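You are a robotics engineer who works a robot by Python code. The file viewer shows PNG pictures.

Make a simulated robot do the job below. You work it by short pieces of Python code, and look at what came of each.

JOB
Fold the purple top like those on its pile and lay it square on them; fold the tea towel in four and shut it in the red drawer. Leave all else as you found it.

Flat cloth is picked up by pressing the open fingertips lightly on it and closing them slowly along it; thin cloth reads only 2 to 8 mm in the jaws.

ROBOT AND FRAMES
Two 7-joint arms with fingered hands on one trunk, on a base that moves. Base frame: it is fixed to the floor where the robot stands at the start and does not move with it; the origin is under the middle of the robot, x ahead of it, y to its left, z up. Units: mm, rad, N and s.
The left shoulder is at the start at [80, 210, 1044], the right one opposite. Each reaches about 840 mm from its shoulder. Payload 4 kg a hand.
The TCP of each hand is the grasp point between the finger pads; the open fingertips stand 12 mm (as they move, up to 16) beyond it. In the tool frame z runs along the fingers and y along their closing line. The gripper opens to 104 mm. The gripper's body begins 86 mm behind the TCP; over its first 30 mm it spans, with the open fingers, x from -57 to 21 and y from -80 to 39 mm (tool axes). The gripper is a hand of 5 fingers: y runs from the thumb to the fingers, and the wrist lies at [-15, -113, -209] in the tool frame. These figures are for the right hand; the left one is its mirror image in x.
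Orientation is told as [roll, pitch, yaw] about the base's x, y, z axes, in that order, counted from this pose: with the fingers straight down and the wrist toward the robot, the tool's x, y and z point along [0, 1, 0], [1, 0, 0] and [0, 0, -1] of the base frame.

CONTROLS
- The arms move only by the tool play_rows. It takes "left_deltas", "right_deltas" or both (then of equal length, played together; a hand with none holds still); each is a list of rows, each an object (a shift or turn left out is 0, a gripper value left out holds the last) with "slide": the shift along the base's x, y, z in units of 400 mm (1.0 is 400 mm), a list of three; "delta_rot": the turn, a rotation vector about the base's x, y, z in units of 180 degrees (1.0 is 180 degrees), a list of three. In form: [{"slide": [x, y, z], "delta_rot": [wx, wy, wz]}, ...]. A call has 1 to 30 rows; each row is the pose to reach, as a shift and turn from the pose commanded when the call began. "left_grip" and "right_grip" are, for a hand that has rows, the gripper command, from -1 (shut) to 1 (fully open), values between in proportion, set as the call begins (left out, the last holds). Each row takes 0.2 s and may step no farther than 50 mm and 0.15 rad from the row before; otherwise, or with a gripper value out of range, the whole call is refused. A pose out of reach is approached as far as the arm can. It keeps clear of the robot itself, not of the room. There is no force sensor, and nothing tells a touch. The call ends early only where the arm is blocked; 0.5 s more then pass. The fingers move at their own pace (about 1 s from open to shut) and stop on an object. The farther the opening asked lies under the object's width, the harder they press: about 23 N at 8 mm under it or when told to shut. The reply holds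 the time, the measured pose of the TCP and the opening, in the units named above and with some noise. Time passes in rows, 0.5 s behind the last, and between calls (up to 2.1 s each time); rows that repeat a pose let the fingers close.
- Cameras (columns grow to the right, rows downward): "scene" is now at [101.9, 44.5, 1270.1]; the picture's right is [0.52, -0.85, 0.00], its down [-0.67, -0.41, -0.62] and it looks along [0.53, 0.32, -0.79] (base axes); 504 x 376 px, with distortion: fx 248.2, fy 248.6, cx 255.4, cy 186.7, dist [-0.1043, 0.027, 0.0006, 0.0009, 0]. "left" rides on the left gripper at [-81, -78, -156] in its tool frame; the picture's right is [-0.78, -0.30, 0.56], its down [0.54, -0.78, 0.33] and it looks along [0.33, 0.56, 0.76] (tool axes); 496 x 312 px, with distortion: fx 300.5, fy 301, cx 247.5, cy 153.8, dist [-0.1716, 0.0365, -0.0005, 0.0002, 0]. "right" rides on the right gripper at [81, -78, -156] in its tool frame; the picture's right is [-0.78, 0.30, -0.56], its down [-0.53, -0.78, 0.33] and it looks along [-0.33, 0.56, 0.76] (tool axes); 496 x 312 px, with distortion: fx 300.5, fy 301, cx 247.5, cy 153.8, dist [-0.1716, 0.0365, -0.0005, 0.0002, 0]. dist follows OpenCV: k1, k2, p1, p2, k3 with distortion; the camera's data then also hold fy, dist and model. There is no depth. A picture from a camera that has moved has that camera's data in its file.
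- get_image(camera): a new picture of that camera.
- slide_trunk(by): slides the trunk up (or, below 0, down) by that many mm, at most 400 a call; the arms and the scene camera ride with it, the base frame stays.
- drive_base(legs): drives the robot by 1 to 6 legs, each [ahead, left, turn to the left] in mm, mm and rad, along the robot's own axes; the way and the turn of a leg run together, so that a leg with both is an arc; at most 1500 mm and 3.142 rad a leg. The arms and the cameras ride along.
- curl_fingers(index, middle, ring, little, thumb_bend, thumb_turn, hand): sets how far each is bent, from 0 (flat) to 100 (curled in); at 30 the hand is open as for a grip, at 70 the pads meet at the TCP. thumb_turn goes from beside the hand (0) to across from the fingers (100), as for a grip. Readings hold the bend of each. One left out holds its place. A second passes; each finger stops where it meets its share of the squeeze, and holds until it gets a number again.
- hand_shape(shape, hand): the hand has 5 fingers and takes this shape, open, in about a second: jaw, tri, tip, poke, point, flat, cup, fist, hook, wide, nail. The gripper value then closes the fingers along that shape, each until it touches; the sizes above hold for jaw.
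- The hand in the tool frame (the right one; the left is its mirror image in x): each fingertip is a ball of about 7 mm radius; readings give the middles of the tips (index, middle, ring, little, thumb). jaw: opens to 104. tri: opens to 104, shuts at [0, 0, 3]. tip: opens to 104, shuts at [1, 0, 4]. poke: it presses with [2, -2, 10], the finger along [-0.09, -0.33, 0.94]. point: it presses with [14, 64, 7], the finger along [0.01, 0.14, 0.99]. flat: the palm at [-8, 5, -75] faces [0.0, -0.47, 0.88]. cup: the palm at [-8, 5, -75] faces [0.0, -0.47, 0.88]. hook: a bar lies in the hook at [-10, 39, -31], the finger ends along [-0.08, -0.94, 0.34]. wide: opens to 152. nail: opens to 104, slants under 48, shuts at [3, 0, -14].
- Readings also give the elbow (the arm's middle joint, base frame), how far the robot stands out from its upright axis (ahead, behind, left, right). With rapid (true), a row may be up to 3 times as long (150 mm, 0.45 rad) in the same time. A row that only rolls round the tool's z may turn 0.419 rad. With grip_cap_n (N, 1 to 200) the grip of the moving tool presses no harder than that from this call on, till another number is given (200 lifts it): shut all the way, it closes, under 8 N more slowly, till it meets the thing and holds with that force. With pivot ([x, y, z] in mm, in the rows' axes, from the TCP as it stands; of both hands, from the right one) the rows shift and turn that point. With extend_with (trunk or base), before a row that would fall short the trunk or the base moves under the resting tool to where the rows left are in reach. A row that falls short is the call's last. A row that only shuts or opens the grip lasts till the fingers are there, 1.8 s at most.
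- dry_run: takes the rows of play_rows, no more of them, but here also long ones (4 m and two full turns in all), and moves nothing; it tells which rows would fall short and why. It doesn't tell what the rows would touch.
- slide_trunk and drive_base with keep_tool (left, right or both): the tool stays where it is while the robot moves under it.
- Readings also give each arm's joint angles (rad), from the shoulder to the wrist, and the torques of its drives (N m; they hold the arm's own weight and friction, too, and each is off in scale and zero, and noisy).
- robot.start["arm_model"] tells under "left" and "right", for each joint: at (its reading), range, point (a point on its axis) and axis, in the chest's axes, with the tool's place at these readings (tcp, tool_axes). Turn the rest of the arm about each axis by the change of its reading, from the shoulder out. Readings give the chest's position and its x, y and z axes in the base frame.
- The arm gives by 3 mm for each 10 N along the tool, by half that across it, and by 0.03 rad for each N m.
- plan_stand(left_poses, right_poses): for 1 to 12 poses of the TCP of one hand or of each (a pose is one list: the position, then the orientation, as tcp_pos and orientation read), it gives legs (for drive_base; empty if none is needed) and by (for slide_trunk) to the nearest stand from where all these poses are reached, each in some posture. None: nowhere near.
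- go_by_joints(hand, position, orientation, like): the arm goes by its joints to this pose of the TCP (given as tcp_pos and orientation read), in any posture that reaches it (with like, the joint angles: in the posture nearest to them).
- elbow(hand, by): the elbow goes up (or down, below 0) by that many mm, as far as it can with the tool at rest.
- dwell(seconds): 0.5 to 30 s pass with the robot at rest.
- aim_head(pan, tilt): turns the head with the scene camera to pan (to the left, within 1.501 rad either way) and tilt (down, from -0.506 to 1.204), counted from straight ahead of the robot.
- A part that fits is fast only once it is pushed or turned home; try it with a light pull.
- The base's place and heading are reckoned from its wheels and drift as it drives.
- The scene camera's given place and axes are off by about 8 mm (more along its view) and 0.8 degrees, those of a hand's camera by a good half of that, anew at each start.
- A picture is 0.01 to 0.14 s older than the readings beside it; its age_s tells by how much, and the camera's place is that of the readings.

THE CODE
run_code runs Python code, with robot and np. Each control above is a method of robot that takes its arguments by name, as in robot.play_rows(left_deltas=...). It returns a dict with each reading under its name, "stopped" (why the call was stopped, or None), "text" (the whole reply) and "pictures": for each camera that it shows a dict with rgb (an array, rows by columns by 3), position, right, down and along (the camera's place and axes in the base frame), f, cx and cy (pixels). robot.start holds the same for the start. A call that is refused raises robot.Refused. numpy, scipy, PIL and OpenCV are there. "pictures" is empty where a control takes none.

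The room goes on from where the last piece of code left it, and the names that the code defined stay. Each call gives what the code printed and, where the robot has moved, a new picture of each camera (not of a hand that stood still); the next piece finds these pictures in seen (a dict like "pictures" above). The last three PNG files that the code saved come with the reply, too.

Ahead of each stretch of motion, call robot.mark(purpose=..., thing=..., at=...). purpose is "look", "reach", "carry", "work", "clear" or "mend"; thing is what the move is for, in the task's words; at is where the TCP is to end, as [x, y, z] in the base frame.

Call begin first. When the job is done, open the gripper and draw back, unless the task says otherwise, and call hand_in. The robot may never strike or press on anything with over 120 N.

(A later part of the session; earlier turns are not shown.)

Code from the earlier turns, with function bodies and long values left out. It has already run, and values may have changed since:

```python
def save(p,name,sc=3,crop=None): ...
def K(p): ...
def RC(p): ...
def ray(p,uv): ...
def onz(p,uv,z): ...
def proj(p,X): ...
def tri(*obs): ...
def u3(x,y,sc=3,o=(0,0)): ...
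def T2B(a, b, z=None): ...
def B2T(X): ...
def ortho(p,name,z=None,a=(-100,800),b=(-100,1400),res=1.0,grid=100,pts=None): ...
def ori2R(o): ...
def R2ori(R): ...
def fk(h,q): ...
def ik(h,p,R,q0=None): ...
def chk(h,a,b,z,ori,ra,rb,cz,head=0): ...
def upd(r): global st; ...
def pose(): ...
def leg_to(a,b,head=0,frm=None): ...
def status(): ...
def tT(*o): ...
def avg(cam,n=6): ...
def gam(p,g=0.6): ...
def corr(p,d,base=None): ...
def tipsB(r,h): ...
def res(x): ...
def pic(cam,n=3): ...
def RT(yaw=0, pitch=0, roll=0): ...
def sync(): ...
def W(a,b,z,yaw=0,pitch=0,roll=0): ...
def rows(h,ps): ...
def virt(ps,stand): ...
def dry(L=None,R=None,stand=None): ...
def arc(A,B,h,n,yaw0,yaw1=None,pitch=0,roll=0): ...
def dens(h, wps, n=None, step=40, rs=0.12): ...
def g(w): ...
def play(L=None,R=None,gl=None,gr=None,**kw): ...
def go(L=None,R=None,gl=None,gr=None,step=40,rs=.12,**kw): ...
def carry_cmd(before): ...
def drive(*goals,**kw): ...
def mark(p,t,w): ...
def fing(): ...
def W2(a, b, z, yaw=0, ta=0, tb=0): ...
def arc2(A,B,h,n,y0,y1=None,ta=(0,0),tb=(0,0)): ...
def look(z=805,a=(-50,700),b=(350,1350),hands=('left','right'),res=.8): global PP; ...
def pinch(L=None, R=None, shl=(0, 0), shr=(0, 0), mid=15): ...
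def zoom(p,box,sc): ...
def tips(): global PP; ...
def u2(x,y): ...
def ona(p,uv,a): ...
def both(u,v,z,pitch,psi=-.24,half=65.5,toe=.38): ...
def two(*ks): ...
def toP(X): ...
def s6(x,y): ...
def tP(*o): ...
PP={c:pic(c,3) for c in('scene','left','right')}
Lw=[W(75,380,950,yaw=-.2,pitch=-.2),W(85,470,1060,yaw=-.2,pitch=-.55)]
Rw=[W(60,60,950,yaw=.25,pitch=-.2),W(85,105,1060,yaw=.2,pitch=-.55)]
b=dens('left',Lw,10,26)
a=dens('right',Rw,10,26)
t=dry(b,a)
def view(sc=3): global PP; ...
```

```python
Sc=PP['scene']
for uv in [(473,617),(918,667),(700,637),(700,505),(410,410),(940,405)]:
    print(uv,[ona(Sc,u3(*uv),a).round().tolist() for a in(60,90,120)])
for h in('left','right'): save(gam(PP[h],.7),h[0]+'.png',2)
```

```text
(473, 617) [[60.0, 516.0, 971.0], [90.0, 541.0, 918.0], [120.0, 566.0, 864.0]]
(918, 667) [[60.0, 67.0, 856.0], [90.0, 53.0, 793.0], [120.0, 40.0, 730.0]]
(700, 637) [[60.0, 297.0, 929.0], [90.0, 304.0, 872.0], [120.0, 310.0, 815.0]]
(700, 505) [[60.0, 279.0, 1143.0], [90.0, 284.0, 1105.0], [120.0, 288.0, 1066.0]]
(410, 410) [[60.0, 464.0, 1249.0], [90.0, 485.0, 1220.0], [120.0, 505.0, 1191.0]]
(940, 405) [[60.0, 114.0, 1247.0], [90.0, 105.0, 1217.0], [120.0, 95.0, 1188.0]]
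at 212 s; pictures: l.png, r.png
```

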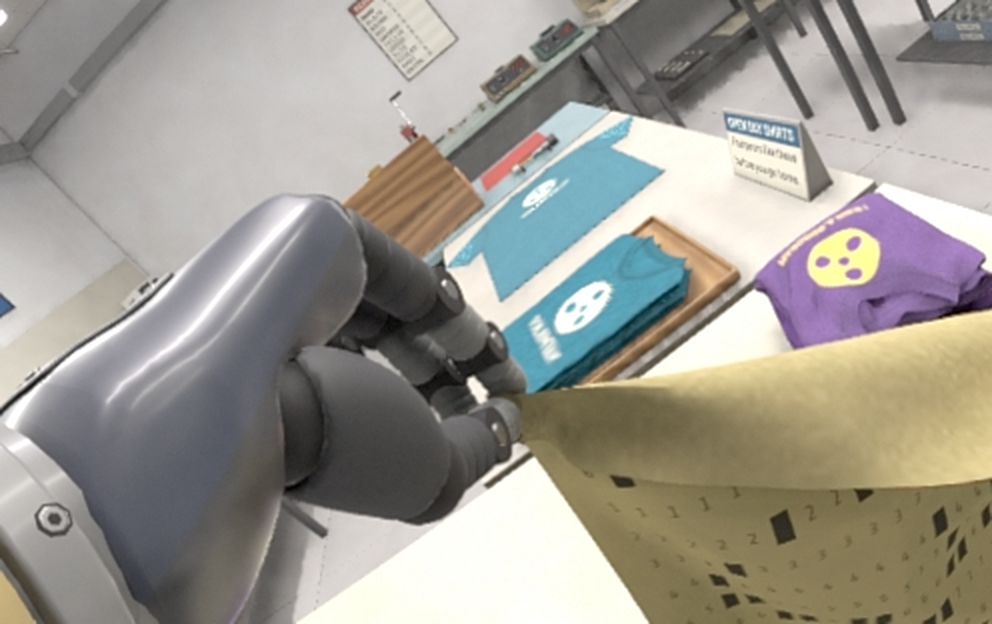

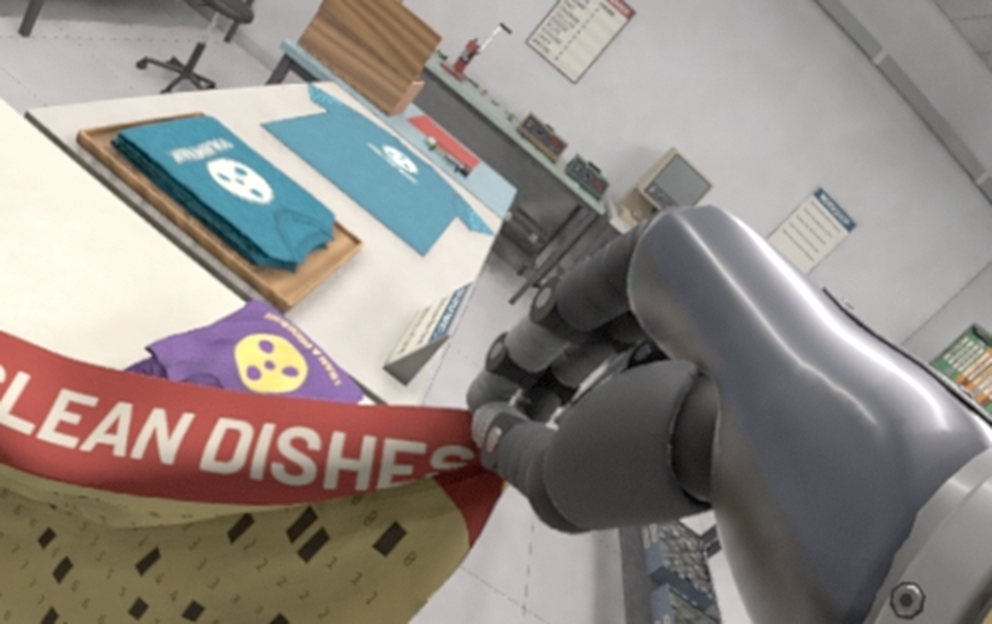

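```python
mark('carry','tea towel',W(330,480,1200))
drive((-310,700,0))
Lw=[W(330,920,1215,yaw=-.2,pitch=-.55)];Rw=[W(330,480,1215,yaw=.2,pitch=-.55)]
b=dens('left',Lw,8);a=dens('right',Rw,8);t=dry(b,a);print(t[:300]);assert t.startswith('every')
play(b,a);fing();status();view()
for h in('left','right'): save(gam(PP[h],.7),h[0]+'.png',2)
```

```text
every row is in reach
left fingertips at the last pose, as now bent (base frame): [[614.0, 1044.0, 1216.0], [607.0, 1061.0, 1214.0], [603.0, 1077.0, 1215.0], [597.0, 1092.0, 1227.0], [601.0, 1048.0, 1212.0]]
right fingertips at the last pose, as now bent (base frame): [[734.0, 638.0, 1217.0], [742.0
left 2.8 [[336.0, 912.0, 1215.0], [334.0, 931.0, 1214.0], [336.0, 947.0, 1215.0], [334.0, 965.0, 1226.0], [326.0, 921.0, 1211.0]] dz -2.1 tq [-0.21, 11.2, -2.13, 4.64, 0.95, 1.11, -0.1]
right 4.8 [[338.0, 489.0, 1217.0], [340.0, 473.0, 1216.0], [339.0, 456.0, 1216.0], [338.0, 439.0, 1228.0], [330.0, 483.0, 1214.0]] dz -0.3 tq [-0.5, 10.16, -1.91, 4.2, 0.44, 1.26, 0.22]
t 217.7 robot [-312.708  700.99     0.009] chest z 1362.3 out [672.0, 270.0, 324.0, 332.0]
left [ 328.   921.2 1212.9] [-0.001 -0.549 -0.194] w 2.8 elb [ -47.  813. 1149.] q [-0.43  0.82  0.84  1.7   0.13 -1.3  -0.73]
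right [ 329.9  481.7 1214.7] [ 0.001 -0.556  0.201] w 4.8 elb [ -58.  539. 1123.] q [-0.18  0.7   0.5   1.71  0.26 -1.27 -0.53]
at 218 s; pictures: scene, right, left, a.png, l.png, r.png
```

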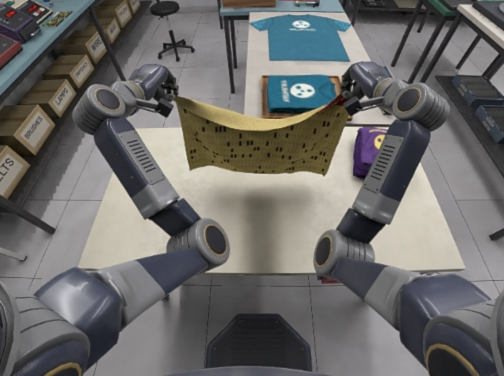

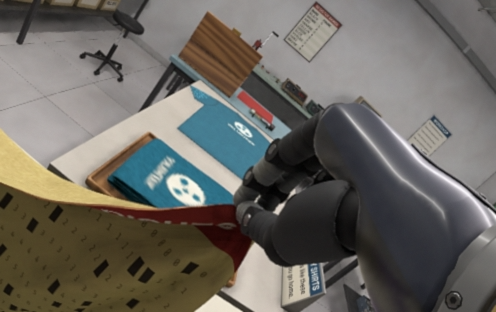

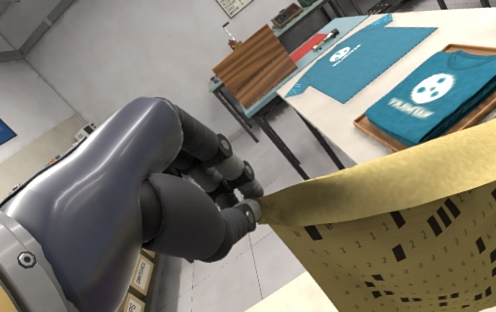

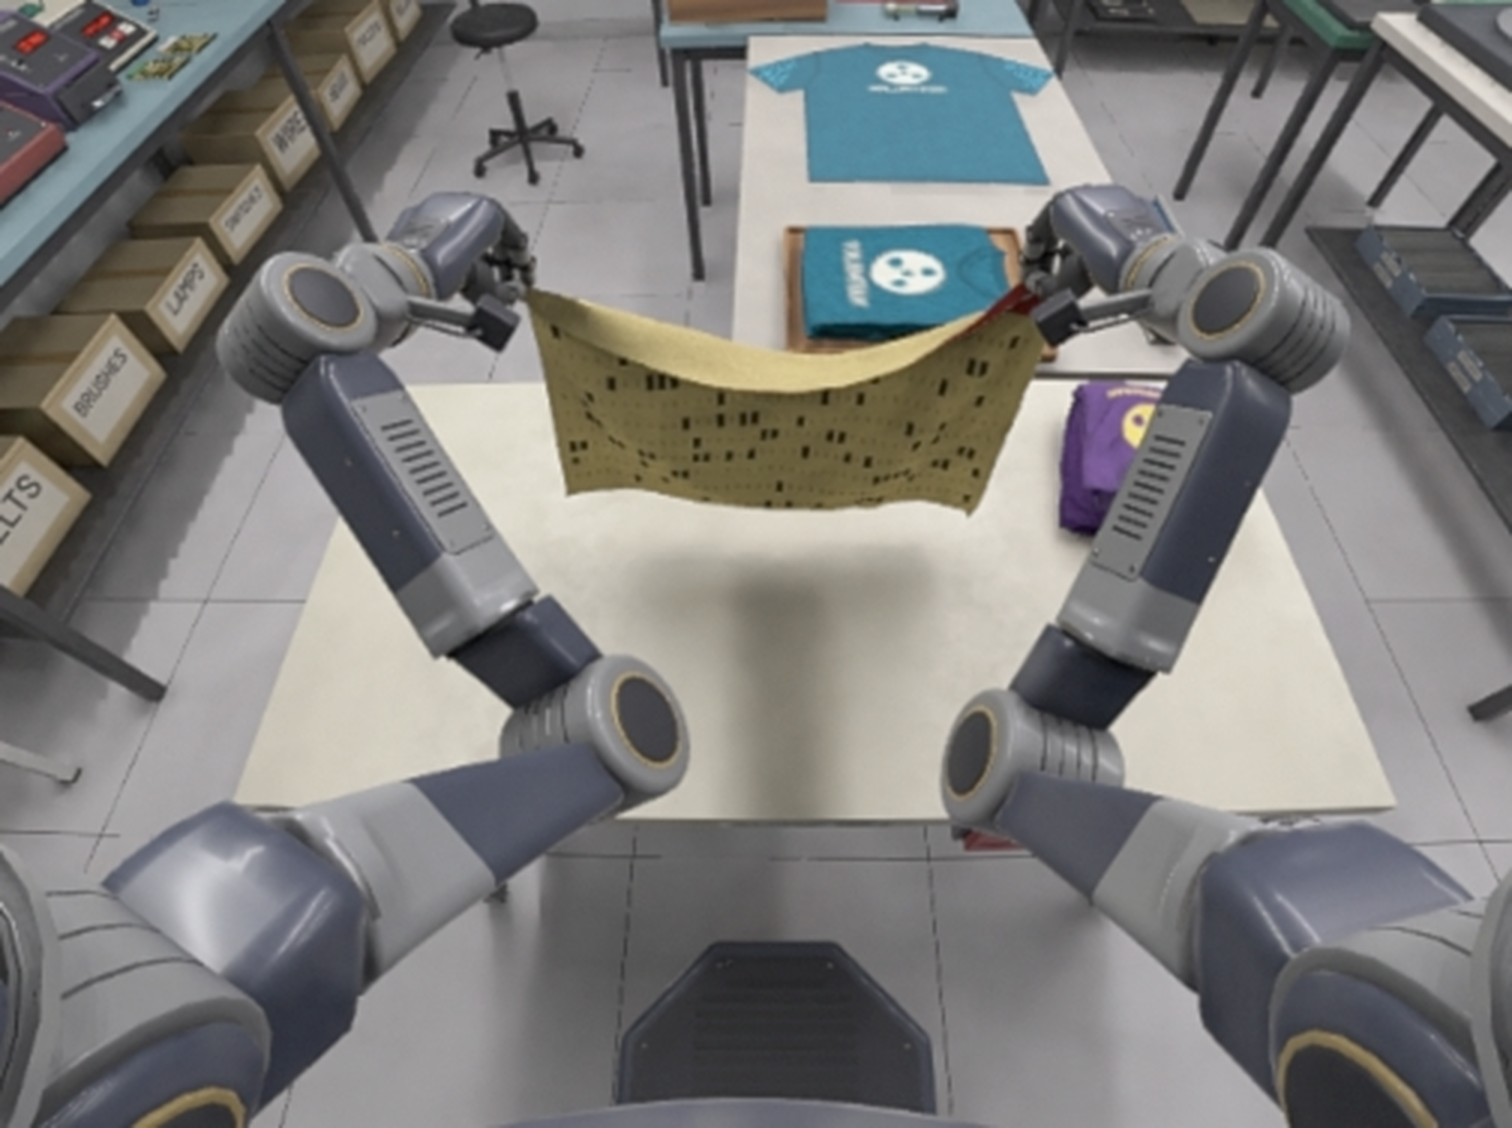

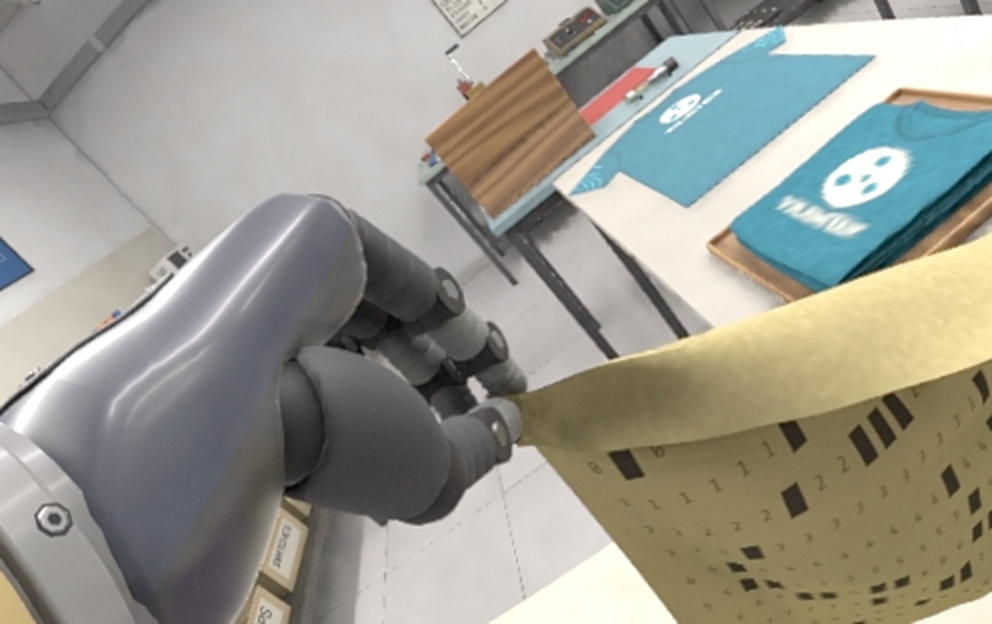

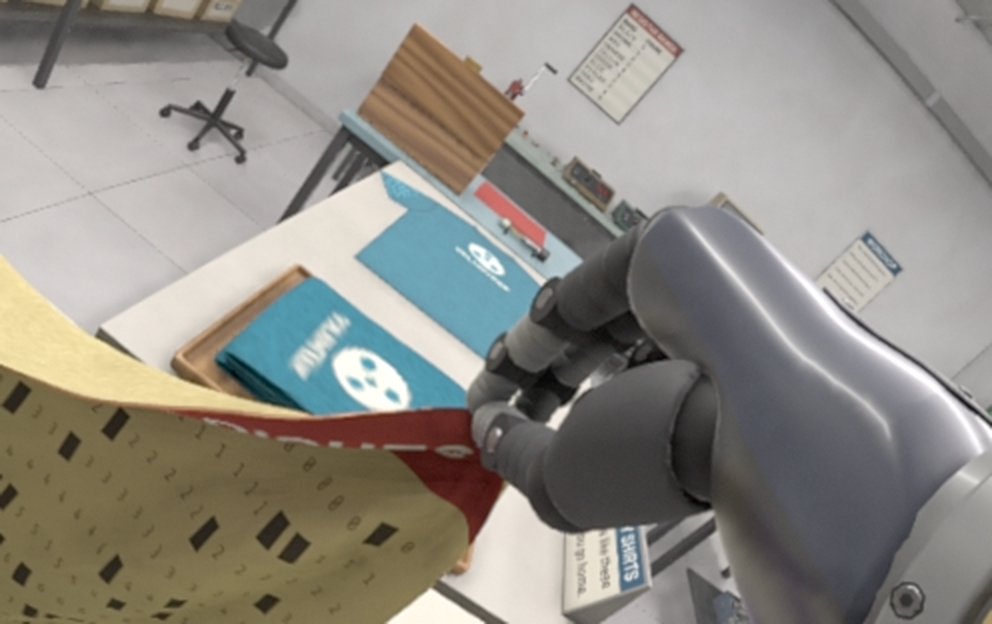

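```python
go([W(390,929,1170,yaw=-.2,pitch=-.4)],[W(390,471,1170,yaw=.2,pitch=-.4)],step=16);fing()
upd(robot.dwell(seconds=.5))
view()
for h in('left','right'): save(gam(PP[h],.7),h[0]+'.png',2)
```

```text
left 2.8 [[397.0, 922.0, 1169.0], [395.0, 941.0, 1169.0], [397.0, 956.0, 1170.0], [397.0, 974.0, 1182.0], [386.0, 931.0, 1167.0]] dz -1.1 tq [0.34, 13.75, -2.23, 4.56, 0.88, 1.02, -0.15]
right 4.8 [[397.0, 481.0, 1170.0], [399.0, 465.0, 1170.0], [398.0, 448.0, 1170.0], [398.0, 432.0, 1183.0], [389.0, 475.0, 1169.0]] dz -0.5 tq [0.35, 12.8, -2.63, 4.1, 0.5, 1.03, 0.14]
at 222 s; pictures: scene, right, left, a.png, l.png, r.png
```

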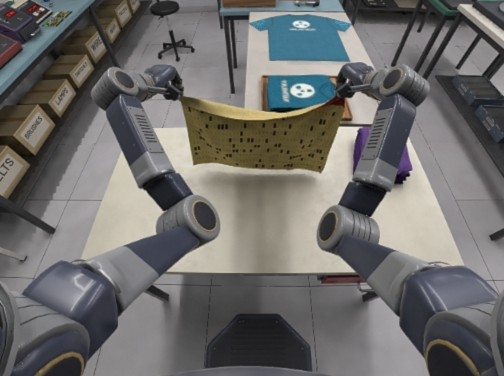

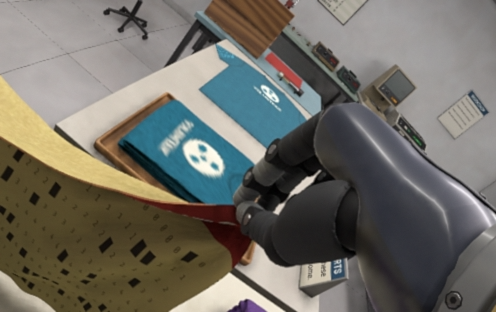

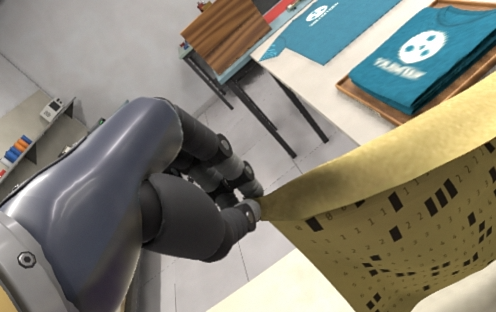

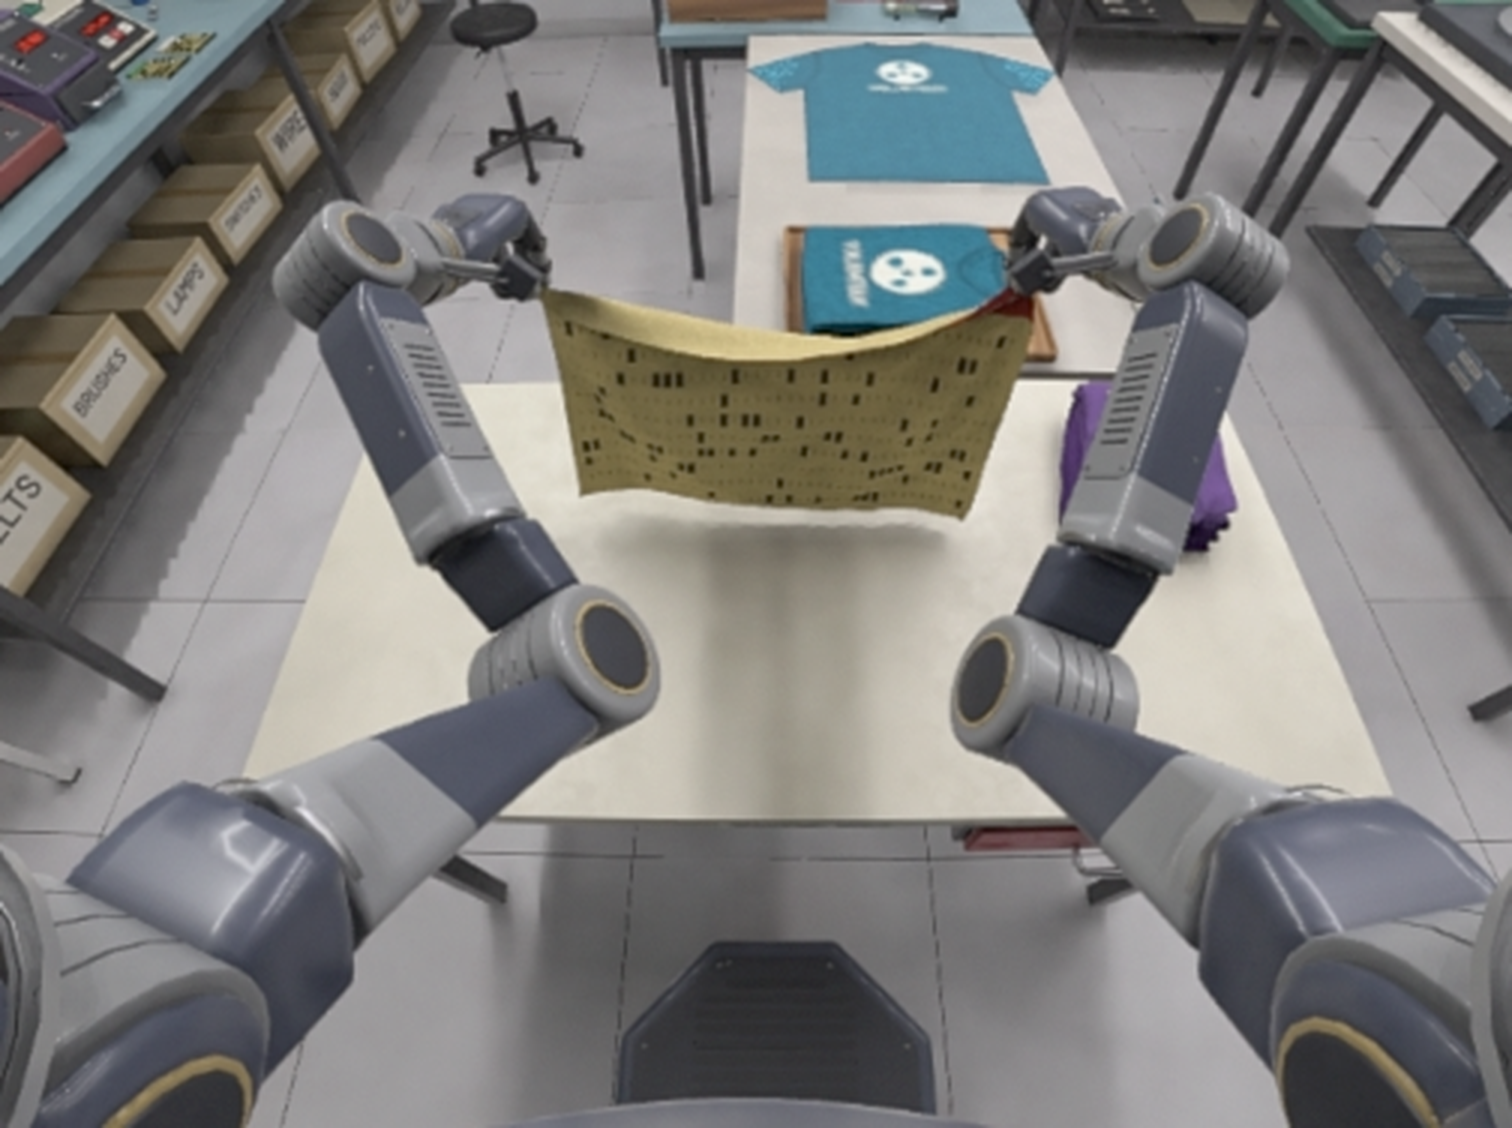

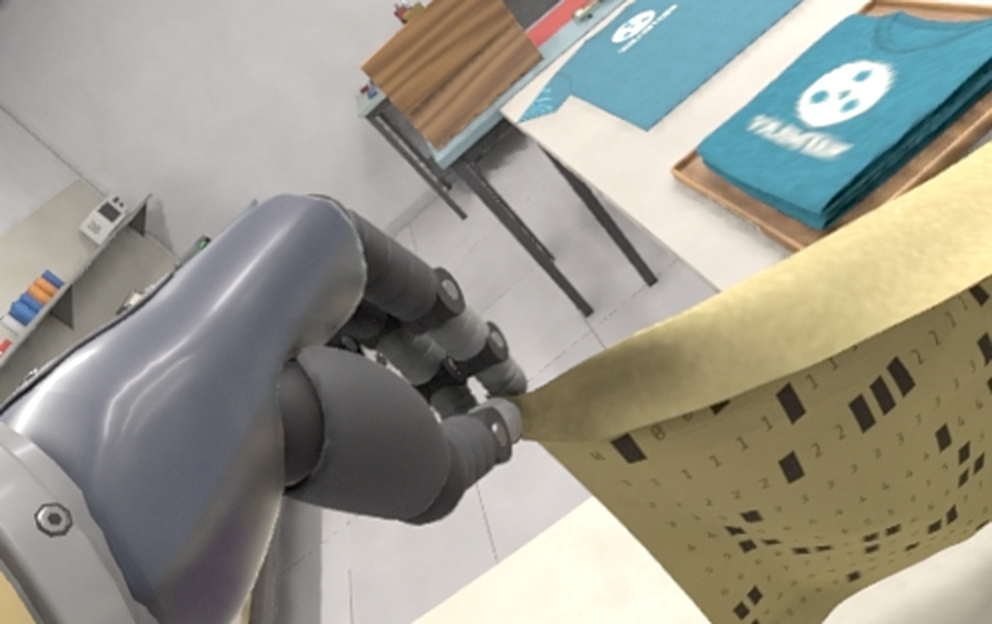

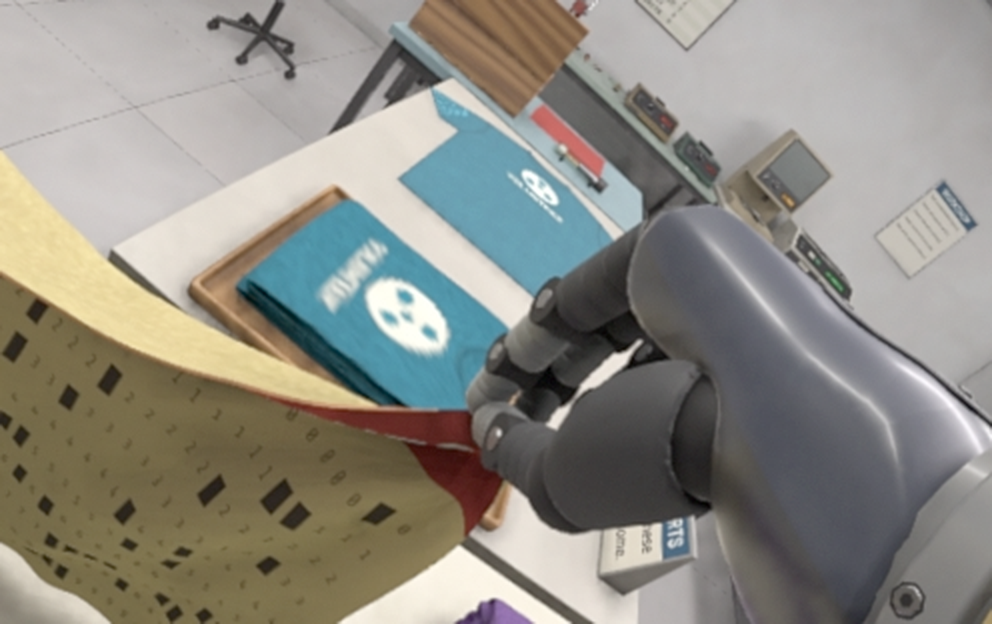

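```python
Sc=PP['scene']
for uv in [(582,495),(962,520),(780,510)]: print(uv,[ona(Sc,u3(*uv),a).round().tolist() for a in(370,390,410)])
def tw(a,z,p,hw=233,dz=0,da=0): return W(a+da,700+hw,z+dz,yaw=-.2,pitch=p),W(a,700-hw,z,yaw=.2,pitch=p)
ks=[tw(375,1148,-.4,233,-8),tw(310,1095,-.35,234,-12),tw(215,1030,-.25,234,-12),tw(115,985,-.15,234,-12)]
Lw,Rw=[k[0] for k in ks],[k[1] for k in ks]
b=dens('left',Lw,14,26);a=dens('right',Rw,14,26);t=dry(b,a);print(t[:300]);assert t.startswith('every')
mark('work','tea towel',Rw[-1])
play(b,a);fing();view()
ortho(gam(PP['scene'],.9),'o.png',z=801,a=(-50,550),b=(300,1100),grid=50,res=.7);
```

```text
(582, 495) [[370.0, 942.0, 878.0], [390.0, 951.0, 853.0], [410.0, 959.0, 828.0]]
(962, 520) [[370.0, 463.0, 824.0], [390.0, 454.0, 797.0], [410.0, 446.0, 771.0]]
(780, 510) [[370.0, 697.0, 845.0], [390.0, 697.0, 819.0], [410.0, 697.0, 793.0]]
every row is in reach
left fingertips at the last pose, as now bent (base frame): [[404.0, 996.0, 969.0], [396.0, 1013.0, 970.0], [394.0, 1029.0, 972.0], [392.0, 1045.0, 984.0], [390.0, 1000.0, 971.0]]
right fingertips at the last pose, as now bent (base frame): [[532.0, 563.0, 984.0], [540.0, 548.0
left 2.8 [[121.0, 927.0, 969.0], [119.0, 946.0, 970.0], [121.0, 961.0, 971.0], [124.0, 978.0, 983.0], [110.0, 936.0, 970.0]] dz -2.4 tq [-0.02, 0.52, 1.92, 6.25, 0.24, 0.9, -0.14]
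right 4.4 [[122.0, 476.0, 985.0], [124.0, 460.0, 985.0], [124.0, 443.0, 987.0], [127.0, 427.0, 999.0], [114.0, 469.0, 986.0]] dz 1.4 tq [0.39, 2.68, -0.28, 5.74, 0.33, 0.92, 0.13]
at 229 s; pictures: scene, right, left, a.png, o.png
```

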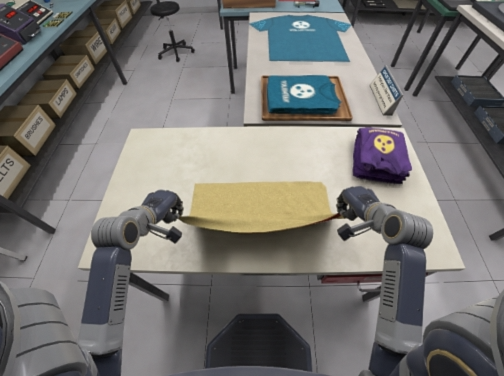

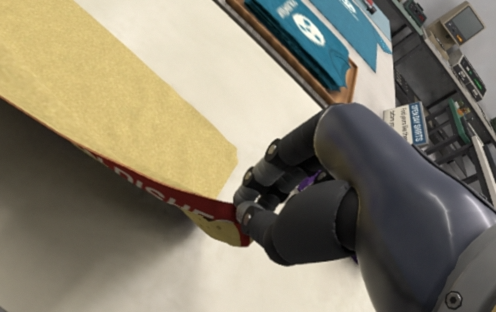

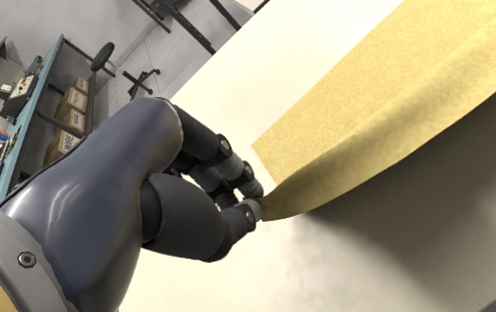

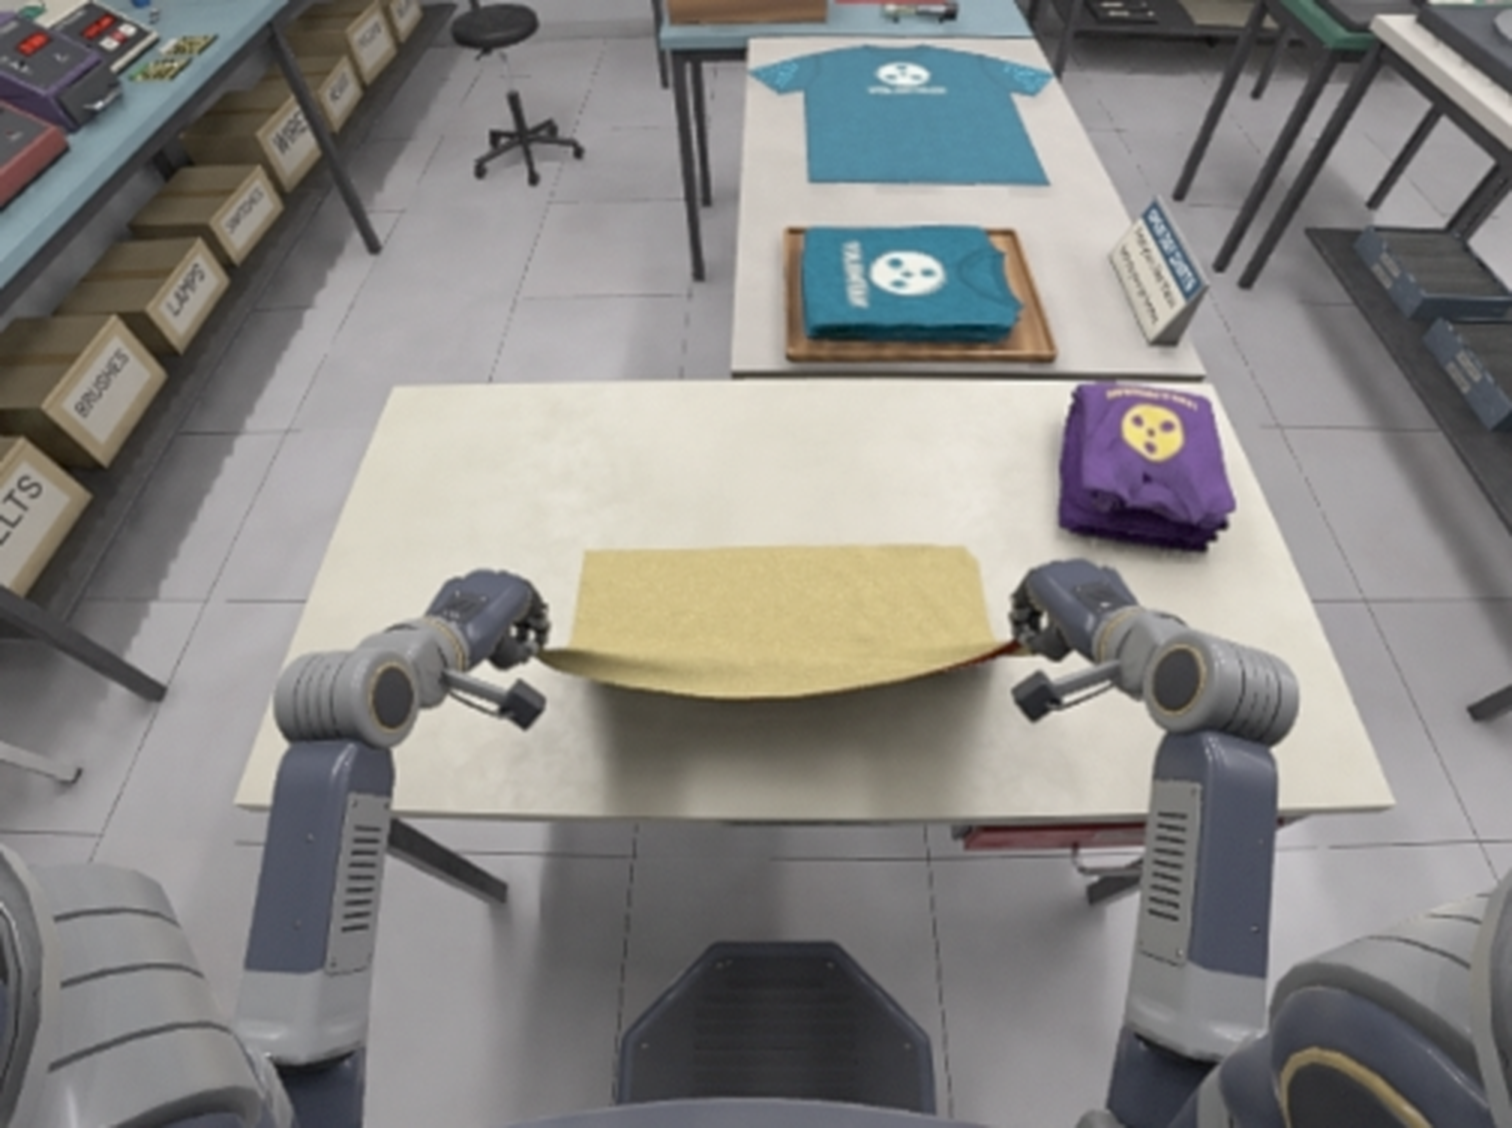

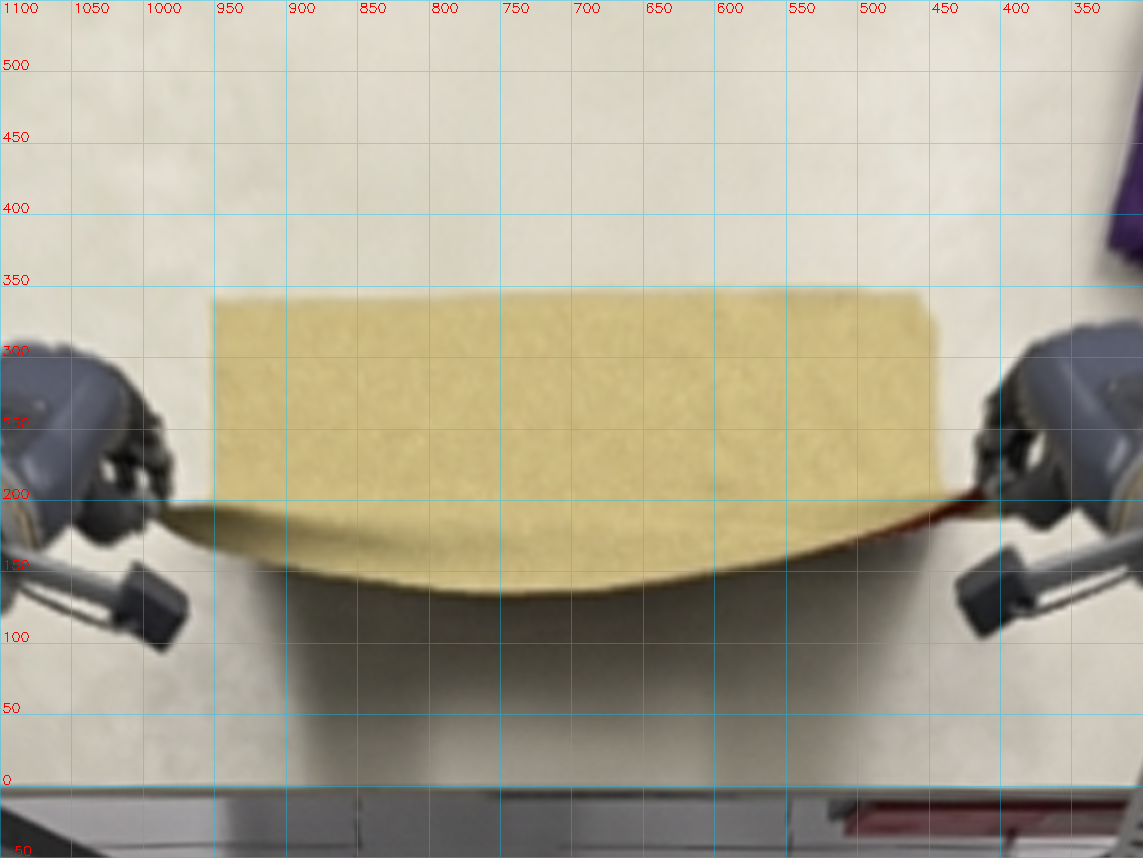

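```python
status(); fing()
PP={c:pic(c) for c in ('scene','left','right')}
save(gam(PP['scene'],.8),'a.png',3)
save(gam(PP['left'],.7),'l.png',2); save(gam(PP['right'],.7),'r.png',2)
```

```text
t 228.5 robot [-312.708  700.99     0.009] chest z 1364.6 out [471.0, 270.0, 326.0, 330.0]
left [112.5 935.8 970.6] [-0.003 -0.148 -0.198] w 2.8 elb [-318.  975. 1083.] q [-0.78 -0.3   0.88  1.98  0.43 -1.   -0.26]
right [113.9 468.3 986.4] [ 0.003 -0.15   0.197] w 4.4 elb [-302.  485. 1072.] q [-0.25 -0.18  0.52  2.01  0.42 -1.13 -0.45]
left 2.8 [[121.0, 927.0, 969.0], [119.0, 946.0, 970.0], [121.0, 961.0, 971.0], [124.0, 978.0, 983.0], [110.0, 936.0, 970.0]] dz -2.4 tq [-0.02, 0.52, 1.92, 6.25, 0.24, 0.9, -0.14]
right 4.4 [[122.0, 476.0, 985.0], [124.0, 460.0, 985.0], [124.0, 443.0, 987.0], [127.0, 427.0, 999.0], [114.0, 469.0, 986.0]] dz 1.4 tq [0.39, 2.68, -0.28, 5.74, 0.33, 0.92, 0.13]
at 230 s; pictures: a.png, l.png, r.png
```

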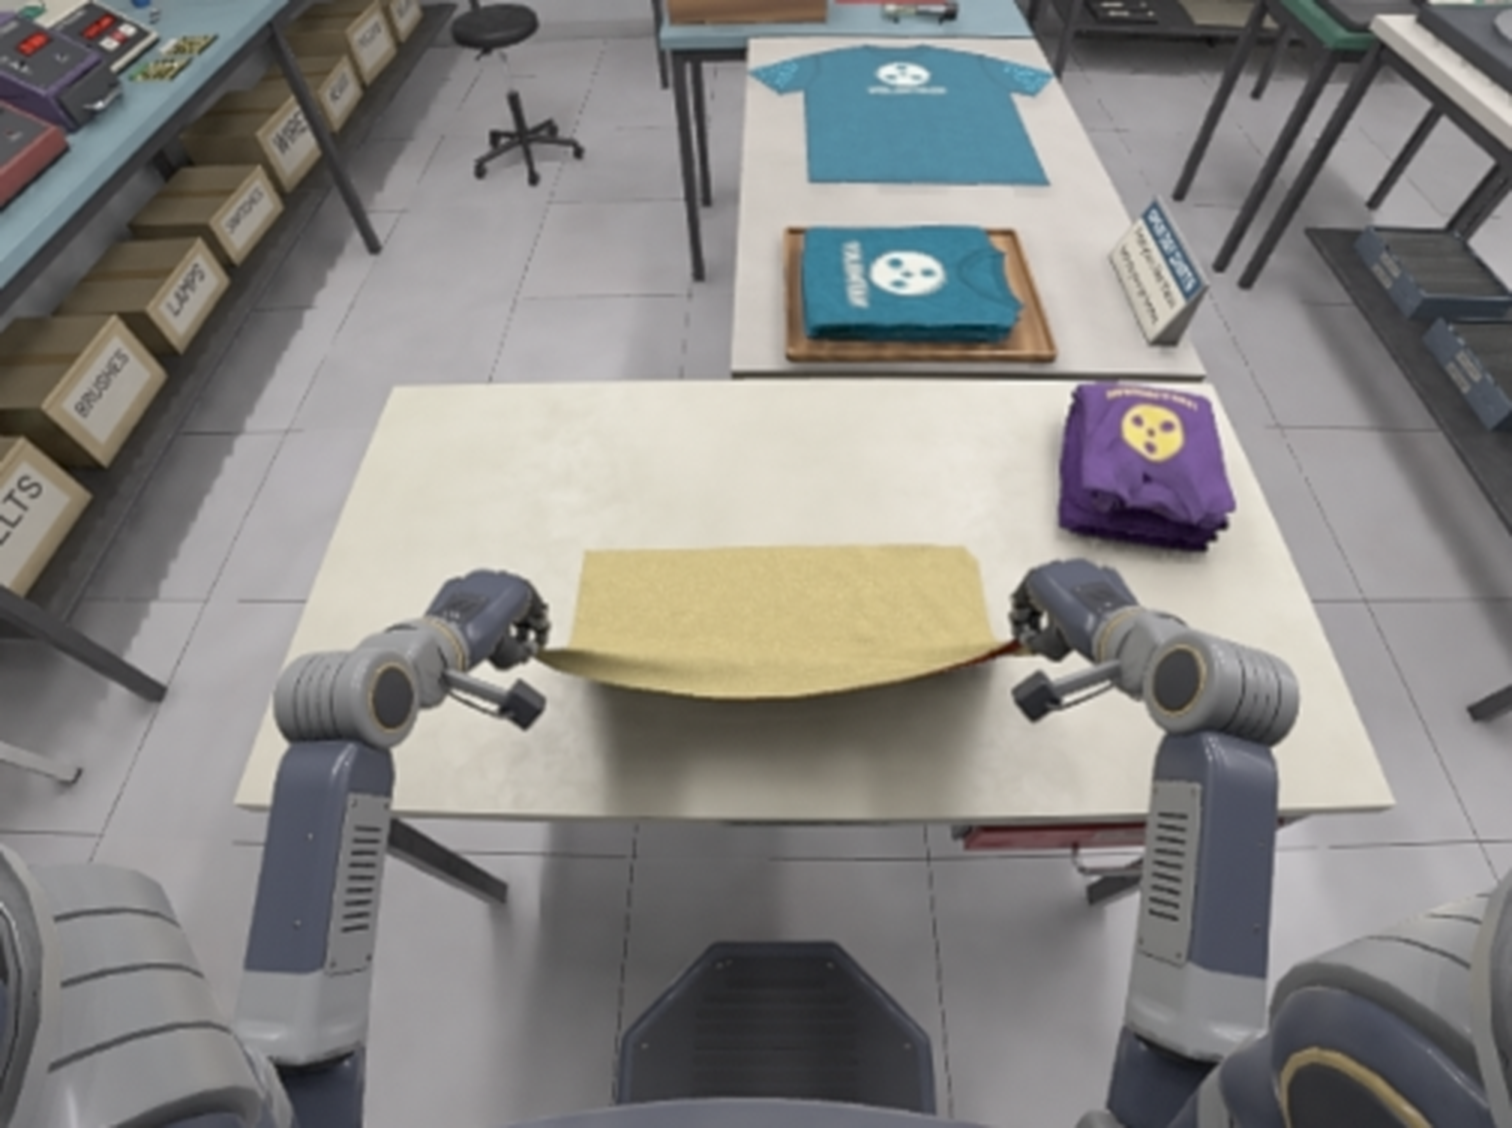

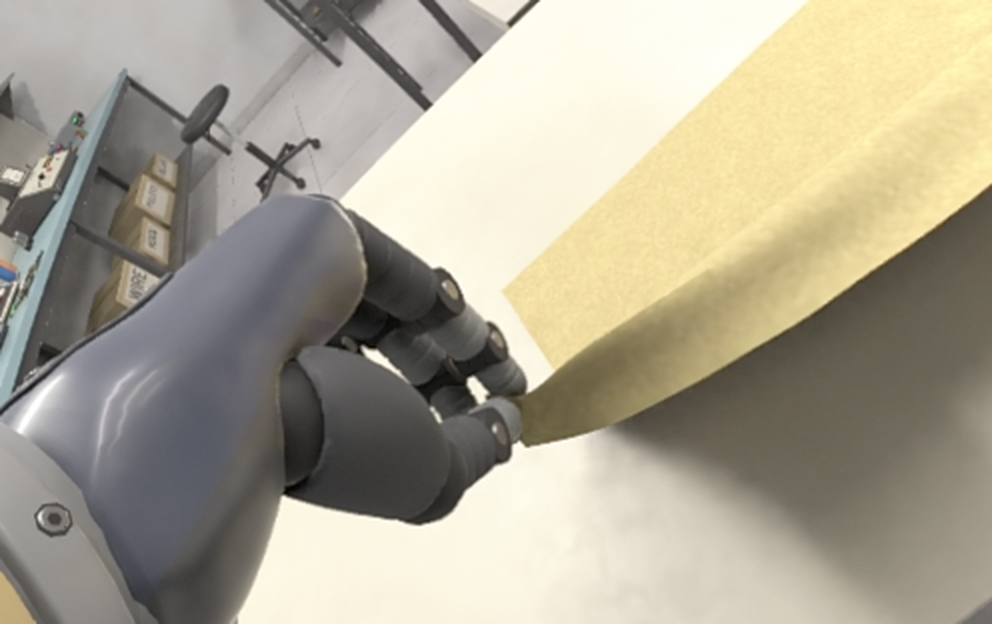

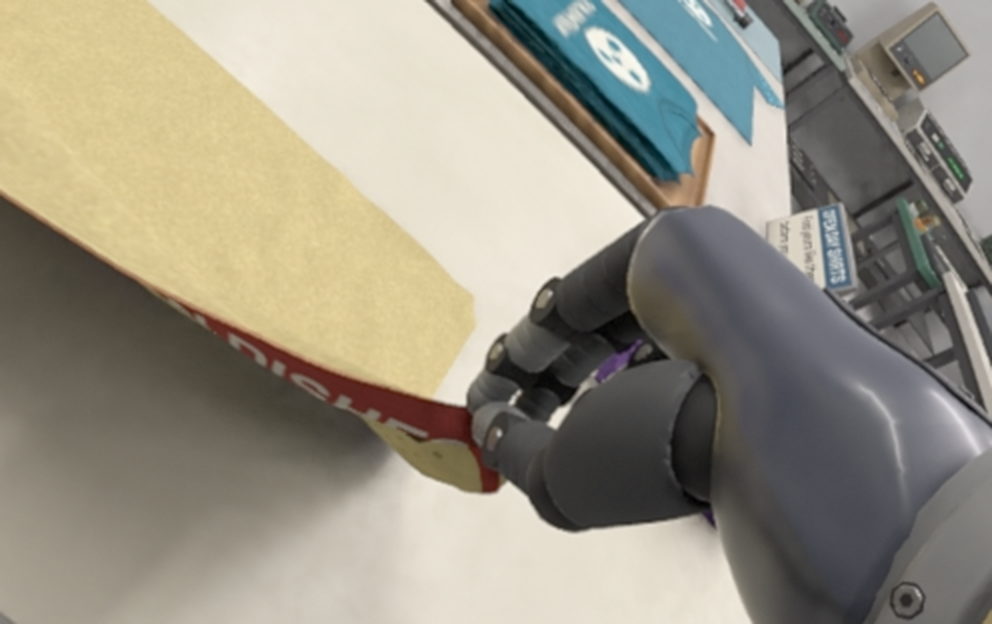

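```python
Lw=[W(140,937,940,-.2,0),W(200,938,925,-.2,.2),W(262,938,888,-.2,.4),W(300,938,845,-.2,.55),W(318,938,822,-.2,.6)]
Rw=[W(140,462,952,.2,0),W(205,460,938,.2,.2),W(272,460,897,.2,.4),W(312,460,848,.2,.55),W(332,460,822,.2,.6)]
print(dry(Lw,Rw))
print(dry(Lw,Rw,stand=(-313,701,0.009,1250)))
o=ortho(gam(PP['scene'],.75),'o.png',z=801,a=(0,450),b=(380,1020),grid=50,res=.5)
o=ortho(gam(PP['right'],.75),'o2.png',z=801,a=(100,450),b=(380,720),grid=50,res=.4)
o=ortho(gam(PP['left'],.75),'o3.png',z=801,a=(100,450),b=(680,1020),grid=50,res=.4)
```

```text
left hand would fall short: row 4, 5 (row 4: joint 4 at its end (1 is at the shoulder); short by 11.0 mm and 0.035 rad; the last pose is in reach with the trunk moved by -150.0 mm; with extend_with the robot looks for a place from which the rows are in reach)
right hand would fall short: row 4, 5 (row 4: joint 4 at its end (1 is at the shoulder); short by 17.0 mm and 0.035 rad; the last pose is in reach with the trunk moved by -200.0 mm; with extend_with the robot looks for a place from which the rows are in reach)
left fingertips at the last pose, as now bent (base frame): [[593.0, 1057.0, 812.0], [588.0, 1075.0, 817.0], [587.0, 1091.0, 819.0], [594.0, 1107.0, 828.0], [584.0, 1062.0, 823.0]]
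right fingertips at the last pose, as now bent (base frame): [[739.0, 617.0, 815.0], [747.0, 603.0, 815.0], [753.0, 588.0, 820.0], [768.0, 577.0, 829.0], [737.0, 611.0, 822.0]]
left hand would fall short: row 5 (row 5: joint 4 at its end (1 is at the shoulder); short by 6.0 mm and 0.017 rad; the last pose is in reach with the trunk moved by -50.0 mm; with extend_with the robot looks for a place from which the rows are in reach)
right hand would fall short: row 5 (row 5: joint 4 at its end (1 is at the shoulder); short by 16.0 mm and 0.017 rad; the last pose is in reach with the trunk moved by -100.0 mm; with extend_with the robot looks for a place from which the rows are in reach)
left fingertips at the last pose, as now bent (base frame): [[594.0, 1057.0, 926.0], [588.0, 1075.0, 932.0], [587.0, 1091.0, 934.0], [594.0, 1107.0, 943.0], [585.0, 1062.0, 937.0]]
right fingertips at the last pose, as now bent (base frame): [[739.0, 618.0, 930.0], [747.0, 603.0, 930.0], [753.0, 588.0, 935.0], [768.0, 578.0, 943.0], [737.0, 611.0, 937.0]]
at 230 s; pictures: scene, o.png, o2.png, o3.png
```

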